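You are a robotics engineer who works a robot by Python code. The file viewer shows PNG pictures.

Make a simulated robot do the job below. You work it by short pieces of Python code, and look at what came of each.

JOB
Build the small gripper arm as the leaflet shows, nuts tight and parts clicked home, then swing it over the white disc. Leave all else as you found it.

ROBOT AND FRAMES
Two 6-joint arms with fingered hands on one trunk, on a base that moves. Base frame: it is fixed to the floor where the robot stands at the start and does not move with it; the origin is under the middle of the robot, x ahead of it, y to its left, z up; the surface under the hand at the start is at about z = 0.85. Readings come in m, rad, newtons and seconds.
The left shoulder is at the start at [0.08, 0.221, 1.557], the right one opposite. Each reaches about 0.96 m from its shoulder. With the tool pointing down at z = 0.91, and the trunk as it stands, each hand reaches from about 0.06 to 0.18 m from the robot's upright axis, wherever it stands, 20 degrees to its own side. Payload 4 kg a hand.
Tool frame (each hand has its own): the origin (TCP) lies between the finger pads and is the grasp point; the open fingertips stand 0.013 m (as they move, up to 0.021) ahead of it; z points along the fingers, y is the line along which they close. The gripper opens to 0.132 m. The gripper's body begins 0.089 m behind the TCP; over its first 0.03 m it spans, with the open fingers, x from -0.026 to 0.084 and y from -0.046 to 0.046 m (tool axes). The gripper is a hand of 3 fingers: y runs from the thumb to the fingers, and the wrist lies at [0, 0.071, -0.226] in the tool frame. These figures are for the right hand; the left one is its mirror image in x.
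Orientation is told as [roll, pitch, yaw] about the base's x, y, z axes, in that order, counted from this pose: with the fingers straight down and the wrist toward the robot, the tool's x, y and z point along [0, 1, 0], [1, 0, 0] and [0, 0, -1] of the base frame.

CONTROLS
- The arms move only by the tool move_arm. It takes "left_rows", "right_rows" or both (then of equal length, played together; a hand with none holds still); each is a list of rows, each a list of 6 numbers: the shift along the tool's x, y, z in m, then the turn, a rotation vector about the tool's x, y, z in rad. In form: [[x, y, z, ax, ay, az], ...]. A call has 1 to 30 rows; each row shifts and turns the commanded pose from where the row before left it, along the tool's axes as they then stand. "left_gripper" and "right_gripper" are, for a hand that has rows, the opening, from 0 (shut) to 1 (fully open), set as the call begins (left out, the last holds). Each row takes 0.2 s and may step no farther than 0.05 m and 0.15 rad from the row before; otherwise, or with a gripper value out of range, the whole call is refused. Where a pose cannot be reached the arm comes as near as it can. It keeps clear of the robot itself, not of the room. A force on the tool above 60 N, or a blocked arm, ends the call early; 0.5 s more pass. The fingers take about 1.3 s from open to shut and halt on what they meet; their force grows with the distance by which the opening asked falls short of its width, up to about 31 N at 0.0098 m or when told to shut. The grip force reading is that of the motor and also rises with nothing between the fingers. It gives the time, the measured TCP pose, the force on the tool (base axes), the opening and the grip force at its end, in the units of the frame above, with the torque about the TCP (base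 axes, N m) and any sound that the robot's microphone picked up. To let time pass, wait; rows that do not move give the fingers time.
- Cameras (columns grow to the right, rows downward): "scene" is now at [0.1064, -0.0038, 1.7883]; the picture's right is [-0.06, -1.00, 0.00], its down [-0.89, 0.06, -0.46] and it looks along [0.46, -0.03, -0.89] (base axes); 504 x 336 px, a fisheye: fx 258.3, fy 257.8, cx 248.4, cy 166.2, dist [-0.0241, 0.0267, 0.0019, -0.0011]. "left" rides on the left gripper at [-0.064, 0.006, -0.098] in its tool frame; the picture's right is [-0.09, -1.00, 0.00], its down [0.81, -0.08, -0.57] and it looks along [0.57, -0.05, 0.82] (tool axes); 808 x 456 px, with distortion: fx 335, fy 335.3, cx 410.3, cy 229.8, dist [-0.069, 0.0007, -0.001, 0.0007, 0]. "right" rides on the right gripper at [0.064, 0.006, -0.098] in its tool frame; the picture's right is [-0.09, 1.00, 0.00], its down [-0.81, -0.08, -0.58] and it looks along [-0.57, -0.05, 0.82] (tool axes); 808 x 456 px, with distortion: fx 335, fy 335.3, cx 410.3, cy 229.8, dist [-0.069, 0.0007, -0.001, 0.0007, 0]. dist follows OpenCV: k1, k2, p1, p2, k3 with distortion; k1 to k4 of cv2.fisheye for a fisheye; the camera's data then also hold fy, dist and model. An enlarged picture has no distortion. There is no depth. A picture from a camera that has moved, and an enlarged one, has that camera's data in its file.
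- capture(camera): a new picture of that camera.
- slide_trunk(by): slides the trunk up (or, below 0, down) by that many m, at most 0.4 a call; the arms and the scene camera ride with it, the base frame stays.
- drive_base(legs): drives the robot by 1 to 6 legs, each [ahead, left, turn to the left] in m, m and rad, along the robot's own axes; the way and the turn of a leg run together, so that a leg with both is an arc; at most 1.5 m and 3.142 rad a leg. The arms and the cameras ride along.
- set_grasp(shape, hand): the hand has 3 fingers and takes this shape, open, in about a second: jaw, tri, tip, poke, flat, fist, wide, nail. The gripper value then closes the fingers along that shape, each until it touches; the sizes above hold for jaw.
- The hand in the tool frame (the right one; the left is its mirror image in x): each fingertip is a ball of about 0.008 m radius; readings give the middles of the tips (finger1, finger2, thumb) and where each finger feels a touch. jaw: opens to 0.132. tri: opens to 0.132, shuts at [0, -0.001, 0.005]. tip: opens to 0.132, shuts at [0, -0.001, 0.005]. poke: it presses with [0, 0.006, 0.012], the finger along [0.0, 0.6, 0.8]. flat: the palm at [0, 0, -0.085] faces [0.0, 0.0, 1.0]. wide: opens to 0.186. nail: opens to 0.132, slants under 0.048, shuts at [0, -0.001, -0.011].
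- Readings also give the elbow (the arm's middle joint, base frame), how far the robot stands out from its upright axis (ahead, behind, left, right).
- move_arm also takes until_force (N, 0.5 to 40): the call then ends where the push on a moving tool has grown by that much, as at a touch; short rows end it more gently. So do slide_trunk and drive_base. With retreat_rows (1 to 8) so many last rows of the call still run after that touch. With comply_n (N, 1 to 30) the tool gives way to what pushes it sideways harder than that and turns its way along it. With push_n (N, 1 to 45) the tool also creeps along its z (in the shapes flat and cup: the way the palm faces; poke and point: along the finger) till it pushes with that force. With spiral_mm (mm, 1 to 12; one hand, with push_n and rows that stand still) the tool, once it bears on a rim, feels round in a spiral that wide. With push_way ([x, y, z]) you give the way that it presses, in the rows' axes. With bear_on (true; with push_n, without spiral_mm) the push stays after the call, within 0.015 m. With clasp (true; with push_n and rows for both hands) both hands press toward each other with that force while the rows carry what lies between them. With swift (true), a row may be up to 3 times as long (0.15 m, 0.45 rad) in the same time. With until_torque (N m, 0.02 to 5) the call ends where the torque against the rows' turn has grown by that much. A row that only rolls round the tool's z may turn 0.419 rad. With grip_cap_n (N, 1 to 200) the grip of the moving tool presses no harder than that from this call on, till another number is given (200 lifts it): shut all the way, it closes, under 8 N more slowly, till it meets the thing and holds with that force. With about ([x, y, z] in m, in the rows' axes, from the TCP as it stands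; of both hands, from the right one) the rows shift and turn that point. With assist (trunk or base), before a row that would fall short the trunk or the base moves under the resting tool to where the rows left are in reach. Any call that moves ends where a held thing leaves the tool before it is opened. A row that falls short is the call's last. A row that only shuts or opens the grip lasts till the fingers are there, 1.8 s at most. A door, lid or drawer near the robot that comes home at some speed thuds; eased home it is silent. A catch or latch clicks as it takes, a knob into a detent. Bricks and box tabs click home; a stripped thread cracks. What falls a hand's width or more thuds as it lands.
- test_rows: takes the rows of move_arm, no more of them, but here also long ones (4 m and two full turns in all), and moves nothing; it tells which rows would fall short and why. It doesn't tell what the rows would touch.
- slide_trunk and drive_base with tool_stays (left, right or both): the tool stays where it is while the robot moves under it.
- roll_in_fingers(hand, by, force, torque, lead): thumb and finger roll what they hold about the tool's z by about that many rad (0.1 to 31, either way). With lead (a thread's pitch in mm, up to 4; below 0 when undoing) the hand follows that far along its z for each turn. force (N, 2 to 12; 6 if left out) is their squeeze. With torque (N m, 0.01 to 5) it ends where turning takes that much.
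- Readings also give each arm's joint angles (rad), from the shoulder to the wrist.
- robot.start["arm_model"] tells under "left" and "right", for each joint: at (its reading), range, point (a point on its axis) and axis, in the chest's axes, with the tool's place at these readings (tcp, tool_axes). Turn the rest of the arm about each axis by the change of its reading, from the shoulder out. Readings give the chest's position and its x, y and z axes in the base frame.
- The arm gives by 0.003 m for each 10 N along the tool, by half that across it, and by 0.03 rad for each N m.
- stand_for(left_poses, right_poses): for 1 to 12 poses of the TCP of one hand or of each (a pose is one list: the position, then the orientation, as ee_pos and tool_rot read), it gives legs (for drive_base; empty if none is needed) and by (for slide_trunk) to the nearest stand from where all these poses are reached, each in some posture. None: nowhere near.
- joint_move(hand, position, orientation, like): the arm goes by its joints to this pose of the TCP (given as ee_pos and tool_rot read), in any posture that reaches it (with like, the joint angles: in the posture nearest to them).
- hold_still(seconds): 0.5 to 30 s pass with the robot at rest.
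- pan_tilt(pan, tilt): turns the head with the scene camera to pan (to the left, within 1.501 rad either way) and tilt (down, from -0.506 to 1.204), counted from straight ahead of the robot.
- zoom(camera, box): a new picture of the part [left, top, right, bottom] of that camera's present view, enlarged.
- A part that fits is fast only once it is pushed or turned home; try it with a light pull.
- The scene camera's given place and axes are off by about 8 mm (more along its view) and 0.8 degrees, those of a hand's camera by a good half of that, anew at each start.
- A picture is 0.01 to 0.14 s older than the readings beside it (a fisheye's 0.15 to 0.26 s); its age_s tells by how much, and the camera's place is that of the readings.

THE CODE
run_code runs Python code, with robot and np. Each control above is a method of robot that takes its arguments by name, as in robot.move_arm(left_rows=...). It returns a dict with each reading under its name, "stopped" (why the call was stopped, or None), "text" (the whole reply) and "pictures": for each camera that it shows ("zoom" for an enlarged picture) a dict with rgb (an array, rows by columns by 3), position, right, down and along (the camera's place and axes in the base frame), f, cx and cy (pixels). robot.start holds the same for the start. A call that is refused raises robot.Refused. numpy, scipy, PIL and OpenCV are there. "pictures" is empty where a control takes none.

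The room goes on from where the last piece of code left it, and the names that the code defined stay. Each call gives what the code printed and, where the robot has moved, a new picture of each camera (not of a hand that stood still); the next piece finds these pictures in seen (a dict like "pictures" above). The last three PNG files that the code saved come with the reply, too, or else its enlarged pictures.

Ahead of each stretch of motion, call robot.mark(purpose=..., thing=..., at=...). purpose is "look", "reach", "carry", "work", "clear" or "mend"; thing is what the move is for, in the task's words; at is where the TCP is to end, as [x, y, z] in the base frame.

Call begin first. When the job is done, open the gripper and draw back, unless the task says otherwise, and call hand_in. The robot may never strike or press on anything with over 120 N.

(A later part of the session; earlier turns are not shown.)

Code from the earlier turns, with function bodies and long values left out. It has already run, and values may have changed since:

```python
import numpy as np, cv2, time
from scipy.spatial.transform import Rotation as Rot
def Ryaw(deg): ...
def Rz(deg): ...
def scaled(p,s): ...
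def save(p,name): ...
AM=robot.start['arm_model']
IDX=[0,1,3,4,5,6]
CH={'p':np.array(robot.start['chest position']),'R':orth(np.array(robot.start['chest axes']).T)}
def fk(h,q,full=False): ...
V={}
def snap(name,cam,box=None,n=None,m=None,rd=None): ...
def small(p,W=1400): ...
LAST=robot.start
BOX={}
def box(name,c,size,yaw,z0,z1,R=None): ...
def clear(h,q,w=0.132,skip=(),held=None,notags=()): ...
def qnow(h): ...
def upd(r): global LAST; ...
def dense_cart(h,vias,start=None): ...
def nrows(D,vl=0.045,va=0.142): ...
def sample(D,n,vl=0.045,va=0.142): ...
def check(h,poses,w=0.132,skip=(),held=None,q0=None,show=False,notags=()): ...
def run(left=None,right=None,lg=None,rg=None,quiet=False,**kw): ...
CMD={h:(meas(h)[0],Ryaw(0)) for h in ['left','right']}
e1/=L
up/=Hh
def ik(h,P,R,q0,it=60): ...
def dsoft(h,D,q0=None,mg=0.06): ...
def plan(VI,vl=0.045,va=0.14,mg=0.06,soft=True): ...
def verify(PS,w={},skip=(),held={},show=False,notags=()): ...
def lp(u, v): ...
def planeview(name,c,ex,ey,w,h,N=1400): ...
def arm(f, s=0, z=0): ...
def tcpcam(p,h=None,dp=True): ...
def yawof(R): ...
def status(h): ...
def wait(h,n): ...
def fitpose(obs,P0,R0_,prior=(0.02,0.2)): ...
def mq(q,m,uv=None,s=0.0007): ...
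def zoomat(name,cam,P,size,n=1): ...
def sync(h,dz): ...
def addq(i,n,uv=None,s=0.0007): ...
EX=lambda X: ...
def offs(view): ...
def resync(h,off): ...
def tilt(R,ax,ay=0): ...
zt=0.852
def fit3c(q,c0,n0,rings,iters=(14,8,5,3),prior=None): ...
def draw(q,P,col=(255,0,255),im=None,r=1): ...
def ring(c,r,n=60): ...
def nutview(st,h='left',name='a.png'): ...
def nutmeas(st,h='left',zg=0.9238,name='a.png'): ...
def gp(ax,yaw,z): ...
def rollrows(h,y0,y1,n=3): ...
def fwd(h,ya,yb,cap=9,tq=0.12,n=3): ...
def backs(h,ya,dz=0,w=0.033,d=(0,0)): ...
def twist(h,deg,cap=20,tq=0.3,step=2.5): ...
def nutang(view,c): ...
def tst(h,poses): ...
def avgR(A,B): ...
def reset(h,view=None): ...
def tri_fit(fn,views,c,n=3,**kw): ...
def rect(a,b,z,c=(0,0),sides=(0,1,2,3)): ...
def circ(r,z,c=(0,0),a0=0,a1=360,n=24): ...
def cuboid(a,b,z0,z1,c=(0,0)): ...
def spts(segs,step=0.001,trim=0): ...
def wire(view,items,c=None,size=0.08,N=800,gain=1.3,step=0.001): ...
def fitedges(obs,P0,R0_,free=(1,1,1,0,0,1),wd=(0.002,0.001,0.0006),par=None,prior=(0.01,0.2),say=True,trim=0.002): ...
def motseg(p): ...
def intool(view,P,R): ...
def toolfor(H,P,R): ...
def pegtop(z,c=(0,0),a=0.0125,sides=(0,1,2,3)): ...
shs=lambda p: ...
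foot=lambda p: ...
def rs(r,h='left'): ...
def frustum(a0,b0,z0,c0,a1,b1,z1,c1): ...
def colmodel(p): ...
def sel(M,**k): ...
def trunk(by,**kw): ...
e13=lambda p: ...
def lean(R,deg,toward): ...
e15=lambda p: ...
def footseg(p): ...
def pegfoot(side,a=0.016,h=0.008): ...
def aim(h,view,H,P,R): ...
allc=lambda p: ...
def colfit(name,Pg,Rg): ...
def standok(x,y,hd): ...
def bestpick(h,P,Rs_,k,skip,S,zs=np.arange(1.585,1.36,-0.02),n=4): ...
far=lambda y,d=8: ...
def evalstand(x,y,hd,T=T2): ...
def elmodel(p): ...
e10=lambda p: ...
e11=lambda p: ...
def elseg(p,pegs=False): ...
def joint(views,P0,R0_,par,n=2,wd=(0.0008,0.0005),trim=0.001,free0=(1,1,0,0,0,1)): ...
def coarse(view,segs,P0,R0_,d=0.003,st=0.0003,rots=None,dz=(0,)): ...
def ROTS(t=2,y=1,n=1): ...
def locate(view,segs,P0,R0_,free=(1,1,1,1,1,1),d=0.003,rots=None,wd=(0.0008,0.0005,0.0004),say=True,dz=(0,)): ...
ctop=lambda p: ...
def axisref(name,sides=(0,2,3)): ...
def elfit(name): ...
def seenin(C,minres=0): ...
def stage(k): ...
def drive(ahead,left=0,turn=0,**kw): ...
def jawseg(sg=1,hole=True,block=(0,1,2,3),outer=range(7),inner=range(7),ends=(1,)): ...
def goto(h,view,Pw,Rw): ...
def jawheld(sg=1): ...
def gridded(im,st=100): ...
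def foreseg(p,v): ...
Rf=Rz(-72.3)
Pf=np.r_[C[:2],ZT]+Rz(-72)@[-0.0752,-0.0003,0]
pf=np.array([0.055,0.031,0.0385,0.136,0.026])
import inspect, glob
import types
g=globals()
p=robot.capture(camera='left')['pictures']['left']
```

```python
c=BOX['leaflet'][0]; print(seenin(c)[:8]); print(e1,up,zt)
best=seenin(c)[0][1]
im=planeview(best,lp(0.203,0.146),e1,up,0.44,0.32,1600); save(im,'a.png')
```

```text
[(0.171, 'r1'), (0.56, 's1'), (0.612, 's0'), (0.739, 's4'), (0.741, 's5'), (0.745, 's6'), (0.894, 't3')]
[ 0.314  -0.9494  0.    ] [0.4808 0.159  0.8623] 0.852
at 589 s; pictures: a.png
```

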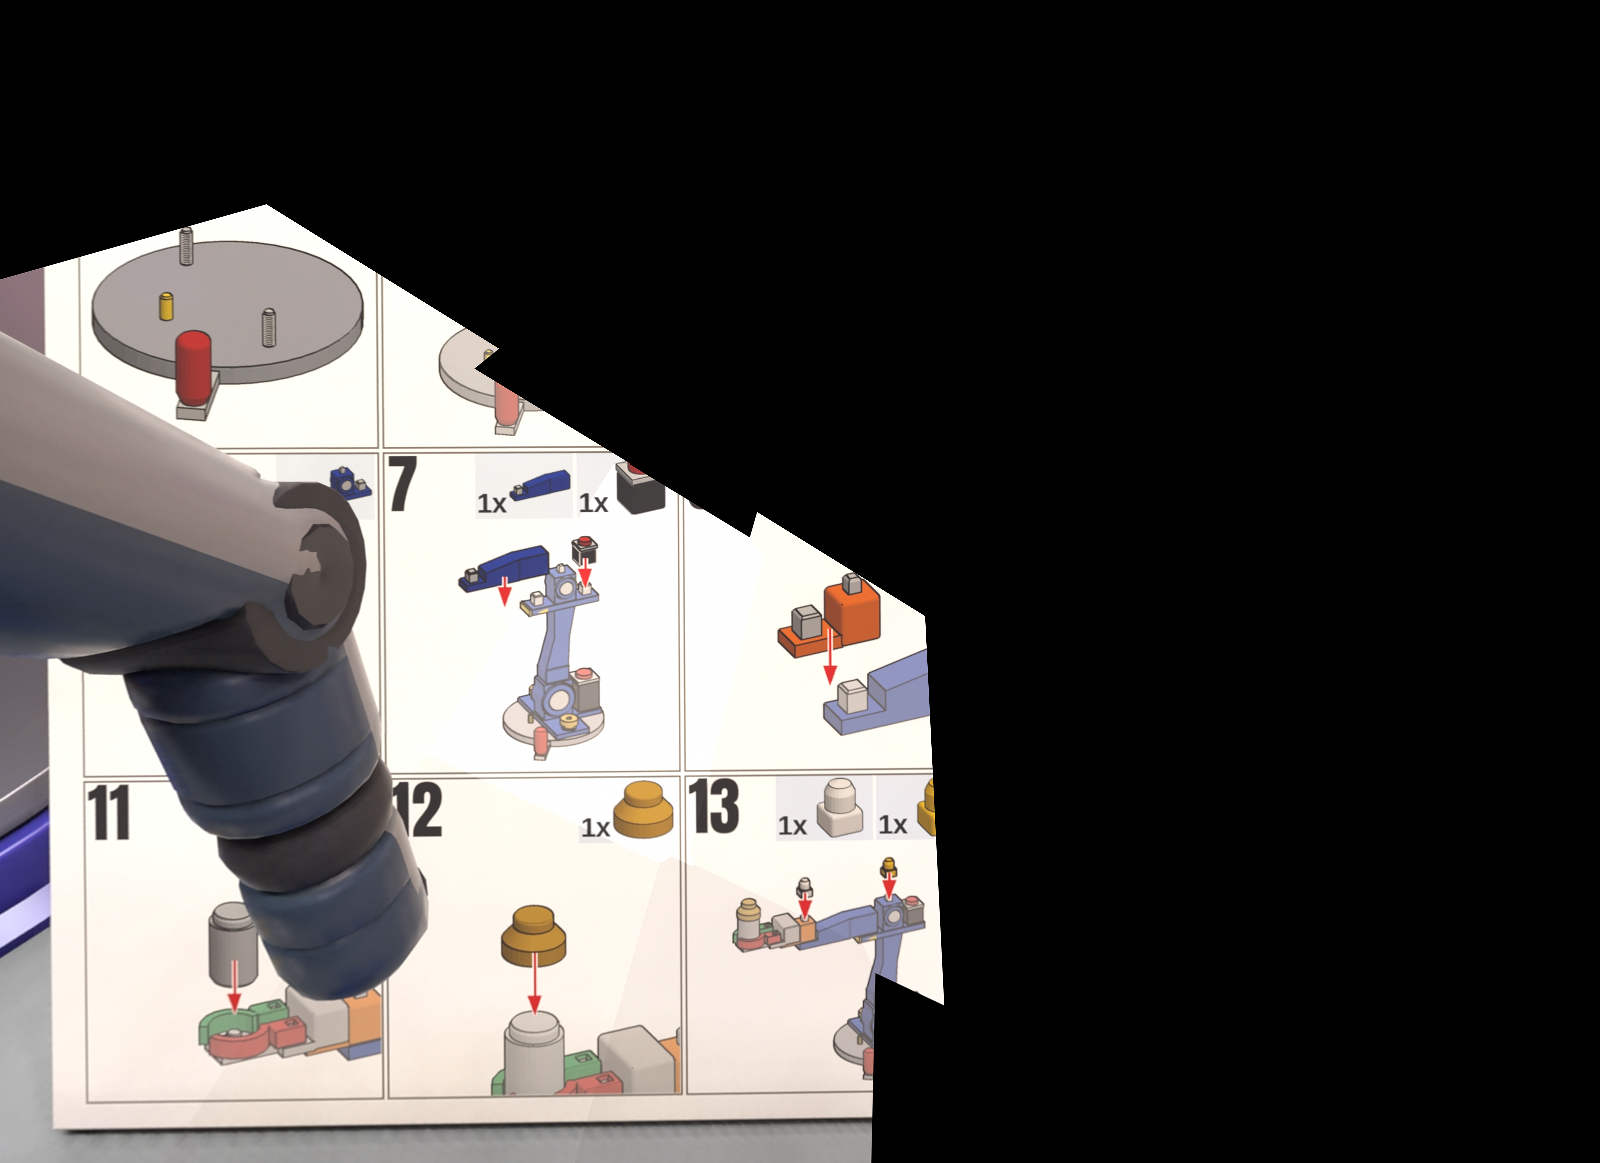

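```python
print(Pf,Rot.from_matrix(Rf).as_euler('xyz',degrees=True),pf)
del BOX['forearm']
cf=Pf+Rf@[0.072,0,0]; box('forearm',cf,(0.15,0.031),-72.3,0.85,0.888)
box('red',(0.79,0.135),(0.075,0.03),125,0.85,0.867)
hg=[((0.0088-0.0045,0,0.005),0.016),((-0.025,-0.01,0.005),0.012),((-0.05,0.0,0.005),0.014)]
P0r,R0r=CMD['right']
VI={'right':[(P0r+[0,0,0.035],R0r),([0.56,0.19,0.97],Ryaw(190)),([0.45,0.08,1.01],Ryaw(160)),([0.44,-0.1,1.01],Ryaw(130)),([0.46,-0.28,1.01],Ryaw(110))]}
PSr=plan(VI); verify(PSr,held={'right':hg},skip=('table',),show=True)
```

```text
[0.7065 0.0364 0.85  ] [  0.    0.  -72.3] [0.055  0.031  0.0385 0.136  0.026 ]
0 [0.6453 0.1967 0.8731] [  -0.   -3. -155.] [-0.88  0.46  0.74 -0.43 -0.66 -2.43] True 0.58 (0.0162, 'body', 'finger')
1 [0.6451 0.1967 0.8999] [  -0.   -3. -155.] [-0.88  0.41  0.91 -0.38 -0.77 -2.49] True 0.51 (0.0308, 'body', 'tip')
2 [0.6221 0.1954 0.9338] [  -0.   -2. -159.] [-0.92  0.32  1.15 -0.41 -0.93 -2.42] True 0.58 (0.0651, 'm_el', 'fore')
3 [0.5845 0.1927 0.9575] [  -0.   -1. -165.] [-1.01  0.23  1.34 -0.51 -1.09 -2.26] True 0.74 (0.07, 'm_elp', 'cam')
4 [0.5458 0.1861 0.9767] [   0.    0. -173.] [-1.09  0.17  1.47 -0.59 -1.26 -2.1 ] True 0.75 (0.0568, 'm_elp', 'cam')
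5 [0.5096 0.1649 0.9913] [  0.   0. 179.] [-1.16  0.1   1.6  -0.64 -1.42 -1.97] True 0.59 (0.0496, 'm_elp', 'cam')
6 [0.4785 0.135  1.0021] [  0.   0. 172.] [-1.21  0.02  1.73 -0.68 -1.57 -1.86] True 0.44 (0.0599, 'm_elp', 'cam')
7 [0.4556 0.0991 1.0089] [  0.   0. 164.] [-1.23 -0.06  1.84 -0.7  -1.69 -1.75] True 0.32 (0.064, 'm_elp', 'finger')
8 [0.4478 0.0618 1.01  ] [  0.   0. 156.] [-1.22 -0.14  1.92 -0.71 -1.77 -1.66] True 0.24 (0.0484, 'm_elp', 'finger')
9 [0.4442 0.0192 1.01  ] [  0.   0. 148.] [-1.18 -0.22  1.99 -0.71 -1.83 -1.58] True 0.18 (0.052, 'm_elp', 'palm')
10 [ 0.4417 -0.0253  1.01  ] [  0.   0. 141.] [-1.11 -0.31  2.07 -0.71 -1.86 -1.52] True 0.15 (0.0561, 'handle', 'held')
11 [ 0.4403 -0.0698  1.01  ] [  0.   0. 134.] [-1.02 -0.4   2.13 -0.7  -1.86 -1.48] True 0.15 (0.0652, 'm_col', 'held')
12 [ 0.4402 -0.1143  1.01  ] [  0.   0. 128.] [-0.9  -0.48  2.18 -0.7  -1.82 -1.47] True 0.18 (0.0765, 'm_col', 'held')
13 [ 0.4425 -0.1588  1.01  ] [  0.   0. 123.] [-0.72 -0.55  2.22 -0.7  -1.75 -1.51] True 0.26 (0.0851, 'leaflet', 'held')
14 [ 0.4473 -0.2031  1.01  ] [  0.   0. 117.] [-0.49 -0.6   2.24 -0.7  -1.64 -1.61] True 0.32 (0.0793, 'leaflet', 'held')
15 [ 0.4536 -0.2449  1.01  ] [  0.   0. 113.] [-0.24 -0.61  2.25 -0.69 -1.52 -1.74] True 0.32 (0.085, 'leaflet', 'held')
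16 [ 0.4583 -0.2713  1.01  ] [  0.   0. 111.] [-0.08 -0.6   2.25 -0.67 -1.45 -1.84] True 0.32 (0.0882, 'leaflet', 'held')
17 [ 0.46 -0.28  1.01] [  0.   0. 110.] [-0.03 -0.59  2.24 -0.66 -1.43 -1.87] True 0.32 (0.0891, 'leaflet', 'held')
right 18 rows; joint margin 0.15, largest joint step 0.25 bad [] clearance (0.0162, 'body', 'finger', 0) end q [-0.03 -0.59  2.24 -0.66 -1.43 -1.87]
arm to arm 0.0367 [(np.float64(0.0445), np.float64(0.1386))]
every row is in reach
at 589 s; pictures: scene
```

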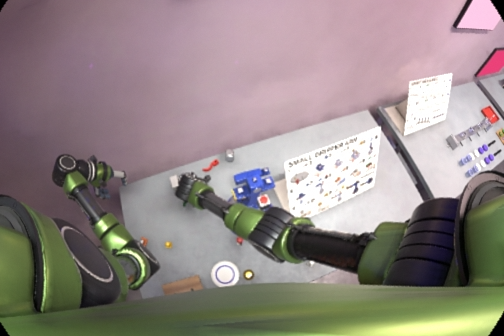

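```python
print(BOX.keys())
uw=Rz(16.8)@[1,0,0]; box('wall',uw[:2]*(0.87+0.05),(0.1,3),16.8,0.5,1.8)
Gf=Pf+Rf@[0.029,0,0.024]; print(Gf)
q=qnow('left')
for dz in (0,-0.02,-0.04,-0.06):
    CH['p'][2]=LAST['chest position'][2]+dz
    for ln in (0,2,4,-3):
        qq=q
        for P,y in (([0.68,0.3,1.03],80),([0.71,0.15,1.0],45),(Gf+[0,0,.06],18),(Gf,17.7)):
            qq,ok,m=ik('left',np.array(P),lean(Ryaw(y),ln,17.7),qq)
        print(dz,ln,qq[IDX].round(2),ok,round(m,2),clear('left',qq,0.05,skip=('table','forearm')),clear('left',qq,0.05,skip=('table','forearm','turntable','studs')))
upd(LAST)
```

```text
dict_keys(['table', 'leaflet', 'stand', 'turntable', 'studs', 'handle', 'motorB', 'can', 'lid', 'wrist', 'body', 'white', 'yellow', 'bar2', 'm_sh', 'm_motA', 'm_col', 'm_elp', 'm_elp2', 'm_el', 'm_elq', 'forearm', 'red'])
[0.7153 0.0088 0.874 ]
0 0 [-0.36  0.84  0.33  0.41 -1.46  0.5 ] False 0.3 (0.0114, 'wall', 'wrist') (0.0114, 'wall', 'wrist')
0 2 [-0.35  0.87  0.33  0.42 -1.47  0.48] False 0.3 (-0.0011, 'wall', 'wrist') (-0.0011, 'wall', 'wrist')
0 4 [-0.34  0.9   0.33  0.43 -1.49  0.47] False 0.3 (-0.013, 'wall', 'wrist') (-0.013, 'wall', 'wrist')
0 -3 [-0.37  0.67  0.36  0.39 -1.57  0.57] True 0.33 (0.0081, 'turntable', 'tip') (0.0291, 'can', 'finger')
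-0.02 0 [-0.36  0.65  0.47  0.41 -1.69  0.6 ] True 0.32 (0.0104, 'turntable', 'tip') (0.0268, 'can', 'finger')
-0.02 2 [-0.35  0.75  0.33  0.42 -1.63  0.55] False 0.3 (0.0108, 'can', 'tip') (0.0108, 'can', 'tip')
-0.02 4 [-0.34  0.65  0.5   0.43 -1.79  0.6 ] False 0.22 (0.0138, 'turntable', 'tip') (0.0292, 'can', 'finger')
-0.02 -3 [-0.37  0.57  0.62  0.39 -1.71  0.63] True 0.29 (0.0081, 'turntable', 'tip') (0.0291, 'can', 'finger')
-0.04 0 [-0.36  0.58  0.67  0.42 -1.81  0.65] True 0.2 (0.0104, 'turntable', 'tip') (0.0268, 'can', 'finger')
-0.04 2 [-0.35  0.62  0.58  0.43 -1.8   0.63] True 0.21 (0.012, 'turntable', 'tip') (0.0255, 'can', 'finger')
-0.04 4 [-0.34  0.68  0.46  0.44 -1.77  0.6 ] True 0.23 (0.0134, 'turntable', 'tip') (0.0242, 'can', 'finger')
-0.04 -3 [-0.37  0.52  0.77  0.4  -1.8   0.67] True 0.2 (0.0081, 'turntable', 'tip') (0.0291, 'can', 'finger')
-0.06 0 [-0.36  0.54  0.8   0.43 -1.89  0.69] True 0.12 (0.0104, 'turntable', 'tip') (0.0268, 'can', 'finger')
-0.06 2 [-0.35  0.57  0.73  0.45 -1.89  0.67] True 0.12 (0.012, 'turntable', 'tip') (0.0255, 'can', 'finger')
-0.06 4 [-0.34  0.61  0.65  0.46 -1.89  0.65] True 0.12 (0.0134, 'turntable', 'tip') (0.0242, 'can', 'finger')
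-0.06 -3 [-0.37  0.49  0.88  0.41 -1.88  0.71] True 0.13 (0.0081, 'turntable', 'tip') (0.0291, 'can', 'finger')
at 589 s; pictures: none, as the robot has not moved
```

```python
Gp=arm(0.0288+0.012,0,1.113+0.024); print(Gp)
def follow(h,q,vias,n=8,w=0.04,skip=(),held=None,start=None):
    P0_,R0_=start or fk(h,q); D=dense_cart(h,vias,(P0_,R0_)); out=[];mm=9;worst=(9,)
    for P,R in D[::6]+[D[-1]]:
        q,ok,m=ik(h,P,R,q); mm=min(mm,m if ok else -1); c=clear(h,q,w,skip,held); worst=min(worst,c)
    return q,ok,round(m,2),round(mm,2),worst,c
for dz in (0,-0.02,-0.03,-0.04):
    CH['p'][2]=LAST['chest position'][2]+dz
    qq=qnow('left')
    for P,y in (([0.68,0.3,1.03],80),([0.71,0.15,1.0],45),(Gf+[0,0,.06],18),(Gf,17.7)):
        qq,ok,m=ik('left',np.array(P),Ryaw(y),qq)
    print(dz,'pick',qq[IDX].round(2),ok,round(m,2))
    r=follow('left',qq,[(Gf+[0,0,0.06],Ryaw(17.7)),([0.70,0.08,1.05],Ryaw(-20)),([0.64,0.12,1.17],Ryaw(-90)),(Gp+[0,0,0.05],Ryaw(-163)),(Gp,Ryaw(-163))],skip=('table','forearm','turntable','m_elp','m_elp2'))
    print('   place',r[0][IDX].round(2),r[1:])
upd(LAST); print(np.array(AM['left']['range']))
```

```text
[0.5593 0.0254 1.137 ]
0 pick [-0.36  0.84  0.33  0.41 -1.46  0.5 ] False 0.3
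   place [-0.78 -0.08  2.25 -0.61 -1.75 -2.31] (np.True_, np.float64(0.26), np.float64(-0.54), (0.0114, 'wall', 'wrist'), (0.0154, 'm_el', 'tip'))
-0.02 pick [-0.36  0.65  0.47  0.41 -1.69  0.6 ] True 0.32
   place [-0.78 -0.05  2.28 -0.62 -1.8  -2.35] (np.True_, np.float64(0.2), np.float64(-0.59), (0.0154, 'm_el', 'tip'), (0.0154, 'm_el', 'tip'))
-0.03 pick [-0.36  0.61  0.58  0.42 -1.75  0.62] True 0.25
   place [-0.78 -0.03  2.3  -0.62 -1.83 -2.37] (np.True_, np.float64(0.18), np.float64(-0.61), (0.0154, 'm_el', 'tip'), (0.0154, 'm_el', 'tip'))
-0.04 pick [-0.36  0.58  0.67  0.42 -1.81  0.65] True 0.2
   place [-0.78 -0.02  2.32 -0.63 -1.86 -2.39] (np.True_, np.float64(0.15), np.float64(-0.63), (0.0154, 'm_el', 'tip'), (0.0154, 'm_el', 'tip'))
[[-1.8675  1.8675]
 [-1.1519  2.1642]
 [ 0.      0.    ]
 [ 0.0349  2.5656]
 [-2.8623  2.8623]
 [-2.0071  2.0071]
 [-3.002   3.002 ]]
at 589 s; pictures: none, as the robot has not moved
```

```python
Dl=dsoft('left',dense_cart('left',[([0.68,0.33,1.05],Ryaw(90)),([0.715,0.17,1.02],Ryaw(50)),(Gf+[0,0,0.085],lean(Ryaw(17.7),1.5,17.7))]))
pl=sample(Dl,nrows(Dl)); pr=PSr['right']; print(len(pl),len(pr))
for delay in (4,6,8):
    L_=[CMD['left']]*delay+pl; R_=pr+[pr[-1]]*(len(L_)-len(pr))
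    verify({'left':L_,'right':R_},w={'left':0.05},held={'right':hg},skip=('table',))
```

```text
16 18
left 20 rows; joint margin 0.06, largest joint step 0.13 bad [] clearance (0.0153, 'wall', 'cam', 9) end q [-0.35  0.53  0.89  0.46 -1.95  0.72]
right 20 rows; joint margin 0.15, largest joint step 0.25 bad [] clearance (0.0162, 'body', 'finger', 0) end q [-0.03 -0.59  2.24 -0.66 -1.43 -1.87]
arm to arm 0.0224 [(np.float64(0.0427), np.float64(0.1347)), (np.float64(0.0445), np.float64(0.1386))]
every row is in reach
left 22 rows; joint margin 0.06, largest joint step 0.13 bad [] clearance (0.0153, 'wall', 'cam', 11) end q [-0.35  0.53  0.89  0.46 -1.95  0.72]
right 22 rows; joint margin 0.15, largest joint step 0.25 bad [] clearance (0.0162, 'body', 'finger', 0) end q [-0.03 -0.59  2.24 -0.66 -1.43 -1.87]
arm to arm 0.0361 [(np.float64(0.0427), np.float64(0.1347)), (np.float64(0.0445), np.float64(0.1386))]
every row is in reach
left 24 rows; joint margin 0.06, largest joint step 0.13 bad [] clearance (0.0153, 'wall', 'cam', 13) end q [-0.35  0.53  0.89  0.46 -1.95  0.72]
right 24 rows; joint margin 0.15, largest joint step 0.25 bad [] clearance (0.0162, 'body', 'finger', 0) end q [-0.03 -0.59  2.24 -0.66 -1.43 -1.87]
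arm to arm 0.0362 [(np.float64(0.0427), np.float64(0.1347)), (np.float64(0.0445), np.float64(0.1386))]
every row is in reach
at 589 s; pictures: scene
```

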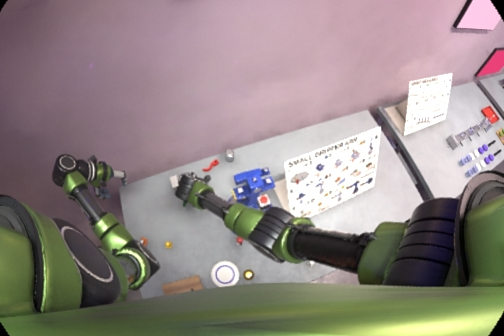

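```python
Dl=dsoft('left',dense_cart('left',[([0.635,0.33,1.04],Ryaw(88)),([0.68,0.17,0.995],Ryaw(48)),(Gf+[-0.005,0.035,0.065],lean(Ryaw(22),1.5,17.7)),(Gf+[0,0,0.05],lean(Ryaw(17.7),1.5,17.7))]))
pl=sample(Dl,nrows(Dl))
for delay in (7,9):
    L_=[CMD['left']]*delay+pl; R_=pr+[pr[-1]]*(len(L_)-len(pr))
    verify({'left':L_,'right':R_},w={'left':0.052},held={'right':hg},skip=('table',),show=False)
Q=check('left',pl,0.052,skip=('table',),show=True)
```

```text
left 23 rows; joint margin 0.06, largest joint step 0.17 bad [] clearance (0.0273, 'forearm', 'tip', 22) end q [-0.35  0.58  0.68  0.44 -1.85  0.66]
right 23 rows; joint margin 0.15, largest joint step 0.25 bad [] clearance (0.0162, 'body', 'finger', 0) end q [-0.03 -0.59  2.24 -0.66 -1.43 -1.87]
arm to arm 0.0362 [(np.float64(0.0393), np.float64(0.1386)), (np.float64(0.0445), np.float64(0.1386))]
every row is in reach
left 25 rows; joint margin 0.06, largest joint step 0.17 bad [] clearance (0.0273, 'forearm', 'tip', 24) end q [-0.35  0.58  0.68  0.44 -1.85  0.66]
right 25 rows; joint margin 0.15, largest joint step 0.25 bad [] clearance (0.0162, 'body', 'finger', 0) end q [-0.03 -0.59  2.24 -0.66 -1.43 -1.87]
arm to arm 0.0362 [(np.float64(0.0393), np.float64(0.1386)), (np.float64(0.0445), np.float64(0.1386))]
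every row is in reach
0 [0.6207 0.4558 1.05  ] [ -1.   0. 119.] [ 0.75  0.15  1.72  0.73 -1.95  1.57] True 0.06 (0.0537, 'wall', 'cam')
1 [0.6298 0.4349 1.0493] [ -2.  -0. 114.] [ 0.7   0.13  1.74  0.73 -1.95  1.53] True 0.06 (0.0526, 'wall', 'cam')
2 [0.6437 0.4008 1.0469] [ -4.  -0. 107.] [ 0.61  0.1   1.76  0.73 -1.95  1.48] True 0.06 (0.0516, 'wall', 'cam')
3 [0.6572 0.364  1.043 ] [-5. -1. 99.] [ 0.52  0.09  1.77  0.72 -1.95  1.42] True 0.06 (0.0523, 'wall', 'cam')
4 [0.6695 0.3271 1.0385] [-7. -1. 91.] [ 0.42  0.08  1.76  0.71 -1.95  1.36] True 0.06 (0.0548, 'wall', 'cam')
5 [0.6815 0.2916 1.0318] [-7. -2. 83.] [ 0.33  0.09  1.73  0.69 -1.95  1.3 ] True 0.06 (0.0576, 'wall', 'cam')
6 [0.6929 0.2577 1.0227] [-8. -3. 76.] [ 0.24  0.11  1.68  0.67 -1.95  1.24] True 0.06 (0.0611, 'wall', 'cam')
7 [0.703  0.2244 1.0121] [-7. -4. 68.] [ 0.15  0.14  1.62  0.64 -1.95  1.17] True 0.06 (0.0642, 'wall', 'wrist')
8 [0.7113 0.1912 1.0007] [-7. -4. 60.] [ 0.06  0.17  1.54  0.62 -1.95  1.1 ] True 0.06 (0.0578, 'wall', 'wrist')
9 [0.7172 0.1576 0.989 ] [-6. -5. 52.] [-0.02  0.22  1.46  0.58 -1.95  1.02] True 0.06 (0.0536, 'wall', 'wrist')
10 [0.7212 0.1258 0.9757] [-5. -4. 44.] [-0.1   0.27  1.35  0.55 -1.95  0.94] True 0.06 (0.0496, 'wall', 'wrist')
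11 [0.7223 0.0957 0.9617] [-4. -3. 36.] [-0.17  0.33  1.22  0.52 -1.95  0.86] True 0.06 (0.0461, 'wall', 'wrist')
12 [0.7193 0.0671 0.9483] [-2. -1. 28.] [-0.23  0.4   1.07  0.49 -1.95  0.78] True 0.06 (0.0435, 'can', 'tip')
13 [0.7114 0.0409 0.9377] [ 0.  1. 22.] [-0.29  0.48  0.9   0.46 -1.95  0.72] True 0.06 (0.0392, 'forearm', 'tip')
14 [0.7143 0.0168 0.9274] [ 0.  1. 19.] [-0.34  0.55  0.74  0.44 -1.88  0.67] True 0.13 (0.0309, 'forearm', 'tip')
15 [0.7153 0.0088 0.924 ] [-0.  2. 18.] [-0.35  0.58  0.68  0.44 -1.85  0.66] True 0.16 (0.0273, 'forearm', 'tip')
left 16 rows; joint margin 0.06, largest joint step 0.17 bad [] clearance (0.0273, 'forearm', 'tip', 15) end q [-0.35  0.58  0.68  0.44 -1.85  0.66]
at 589 s; pictures: scene
```

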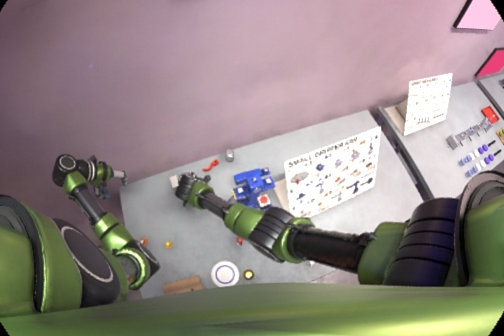

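```python
robot.mark(purpose='carry',thing='green jaw',at=[0.46,-0.28,1.01])
r=run(right=pr)
if not r['stopped'] and r['right_width']>0.012:
    robot.mark(purpose='reach',thing='forearm',at=[float(v) for v in Gf])
    r=run(left=pl,lg=0.052/0.132)
    snap('l23','left'); save(small(V['l23']),'a.png'); status('left')
```

```text
t=593.5 stopped: None {'right_touch': [[0.0109, 0.0079, 0.0049], [-0.0106, 0.009, 0.0045], [-0.0006, -0.0088, 0.0035]], "right joints allow a turn about the tool's z of": [0.873, -0.698]}
  right [ 0.4562 -0.28    1.0119] [ -0.4    0.11 110.07] err mm [-3.8  0.   1.9] F [0.0, 0.5, 0.4] M [0.0, 0.02, 0.01] w 0.016 grip 30.9 q [-0.04 -0.62  2.26 -0.67 -1.42 -1.85] chest z 1.5781
t=597.2 stopped: None {'right_touch': [[0.0107, 0.0078, 0.0043], [-0.0115, 0.0084, 0.0046], [0.0001, -0.0094, 0.0038]], "left joints allow a turn about the tool's z of": [3.665, -2.269]}
  left [0.7107 0.0041 0.9229] [-0.11  1.49 17.48] err mm [-4.6 -4.7 -1.1] F [-0.4, 1.1, -1.2] M [0.01, 0.02, 0.03] w 0.0515 grip 0.0 q [-0.36  0.55  0.75  0.44 -1.87  0.67] chest z 1.5775
left cam tcp [0.71   0.0048 0.9231] [-0.15  1.54 17.45] | read [0.7107 0.0041 0.9229] [-0.11  1.49 17.48] | cmd [0.7153 0.0088 0.924 ] [-0.   1.5 17.7] | cam-cmd [-5.2 -4.  -0.9] read-cmd [-4.6 -4.7 -1.1]
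at 597 s; pictures: scene, right, left, a.png
```

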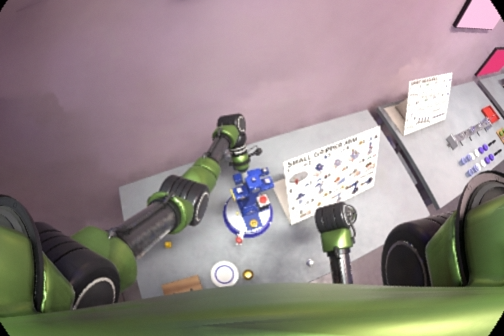

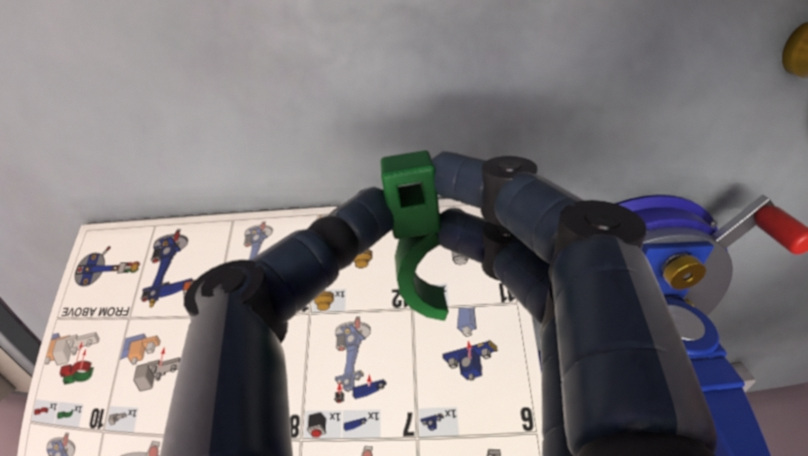

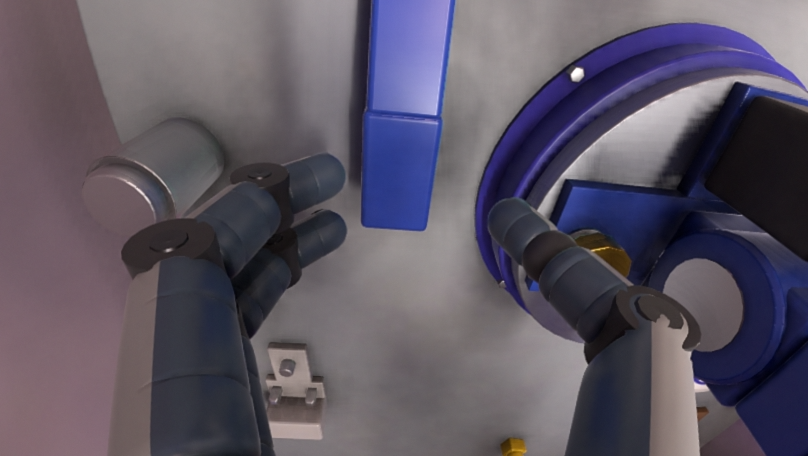

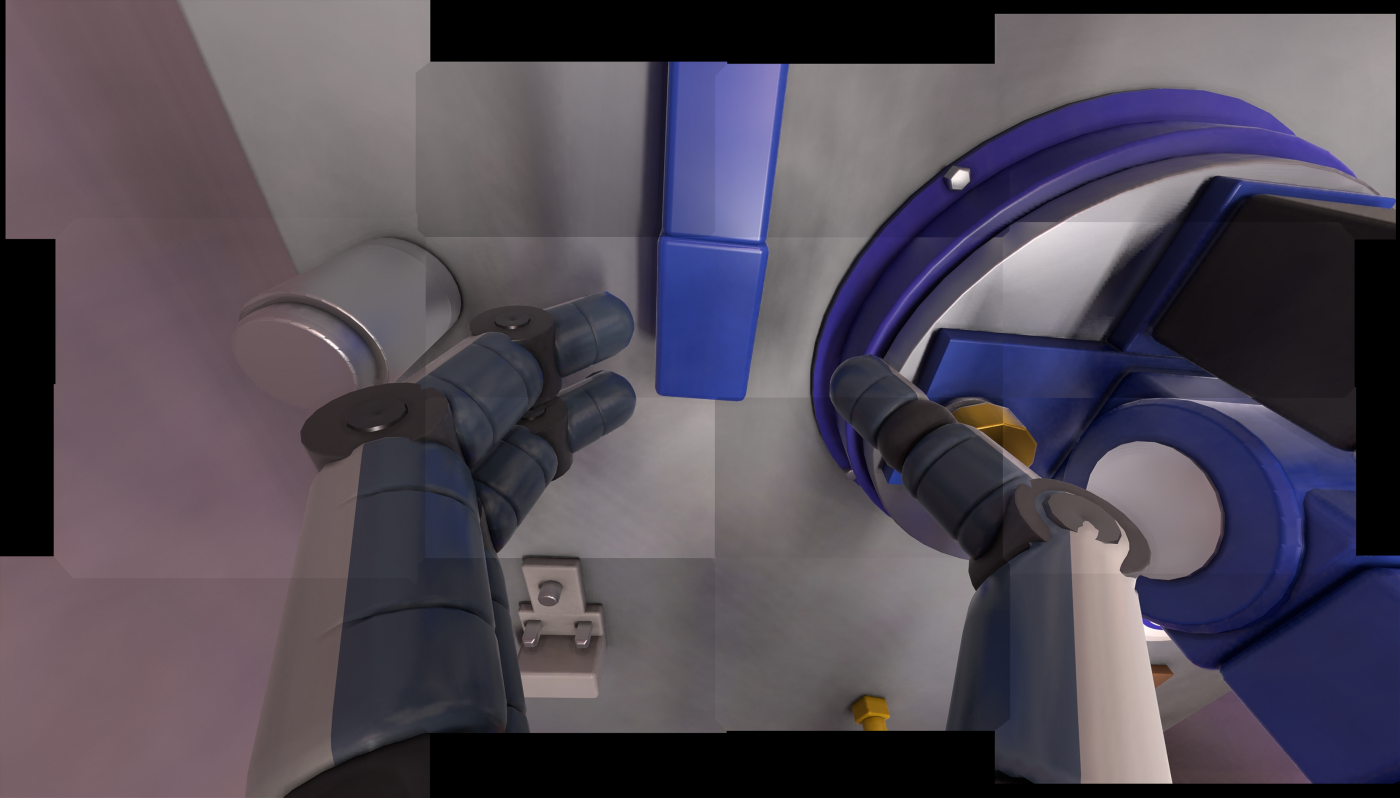

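```python
snap('r19','right',box=[0,190,560,456],n=4,m=3)
im=planeview('r19',lp(0.203,0.146),e1,up,0.44,0.32,1800); save(im[400:],'a.png')
top=rect(0.055,0.031,0.0385-0.0007,(0.0275,0))
q=wire('l23',[(top+cuboid(0.055,0.031,0,0.0385,(0.0275,0))[:4],Pf,Rf)],size=0.1,N=900); save(q,'b.png')
```

```text
at 597 s; pictures: a.png, b.png
```

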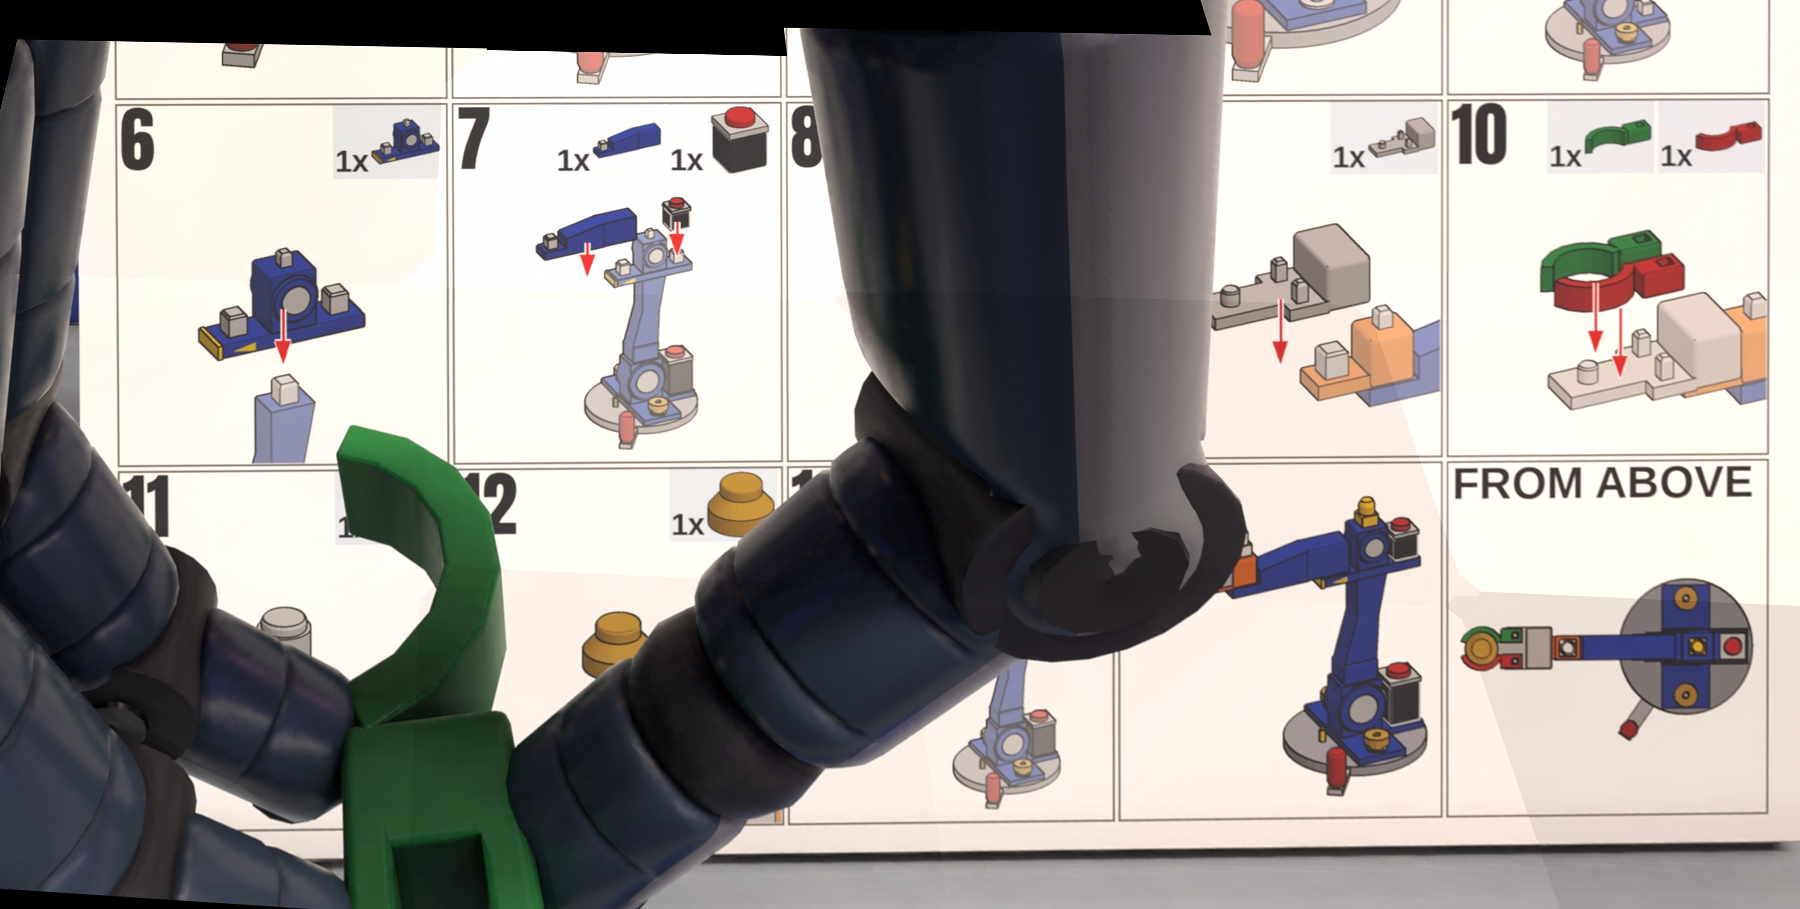

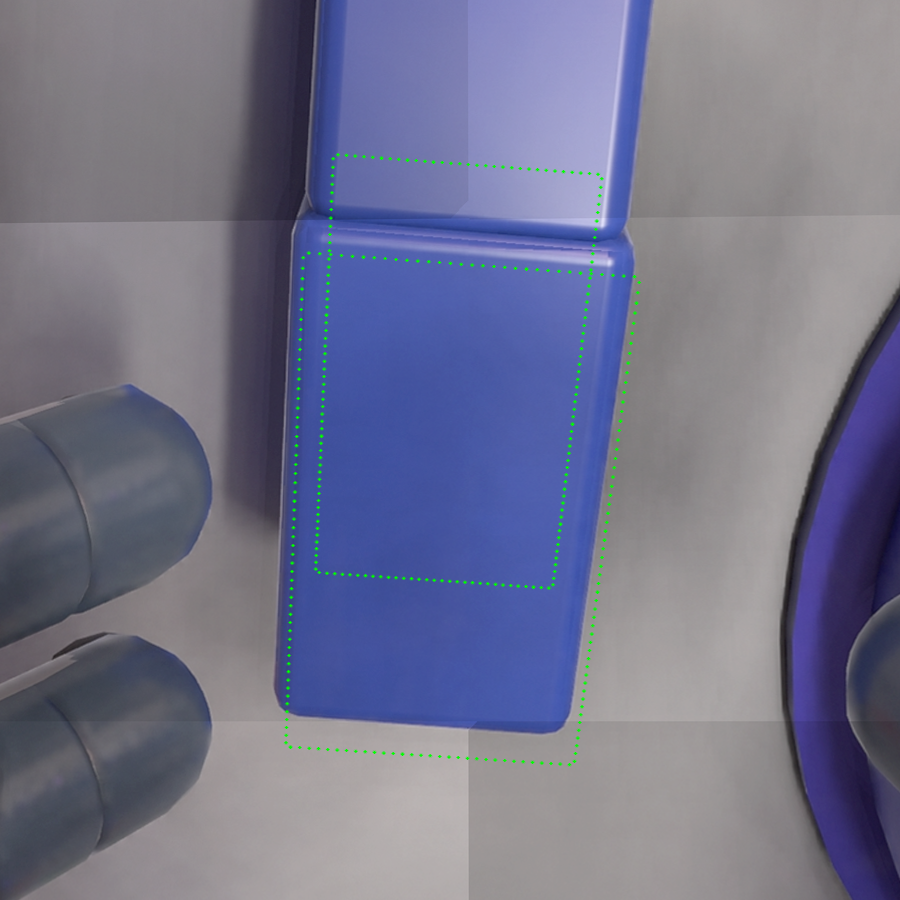

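```python
def lpx(px,py): # pixel in the last rectified picture -> leaflet point
    s=0.44/1800; return lp(0.203-0.22+px*s,0.146+0.16-(py+400)*s)
C=lpx(1607,655); zoomat('r20','right',C,0.06)
C7=lpx(615,245); zoomat('r21','right',C7,0.04)
C9=lpx(1480,320); zoomat('r22','right',C9,0.1)
im=planeview('r20',C,e1,up,0.08,0.046,1800); save(gridded(im),'a.png')
im=planeview('r21',C7,e1,up,0.046,0.028,1800); save(gridded(im),'b.png')
im=planeview('r22',C9,e1,up,0.15,0.055,1900); save(gridded(im),'c.png')
```

```text
at 597 s; pictures: a.png, b.png, c.png
```

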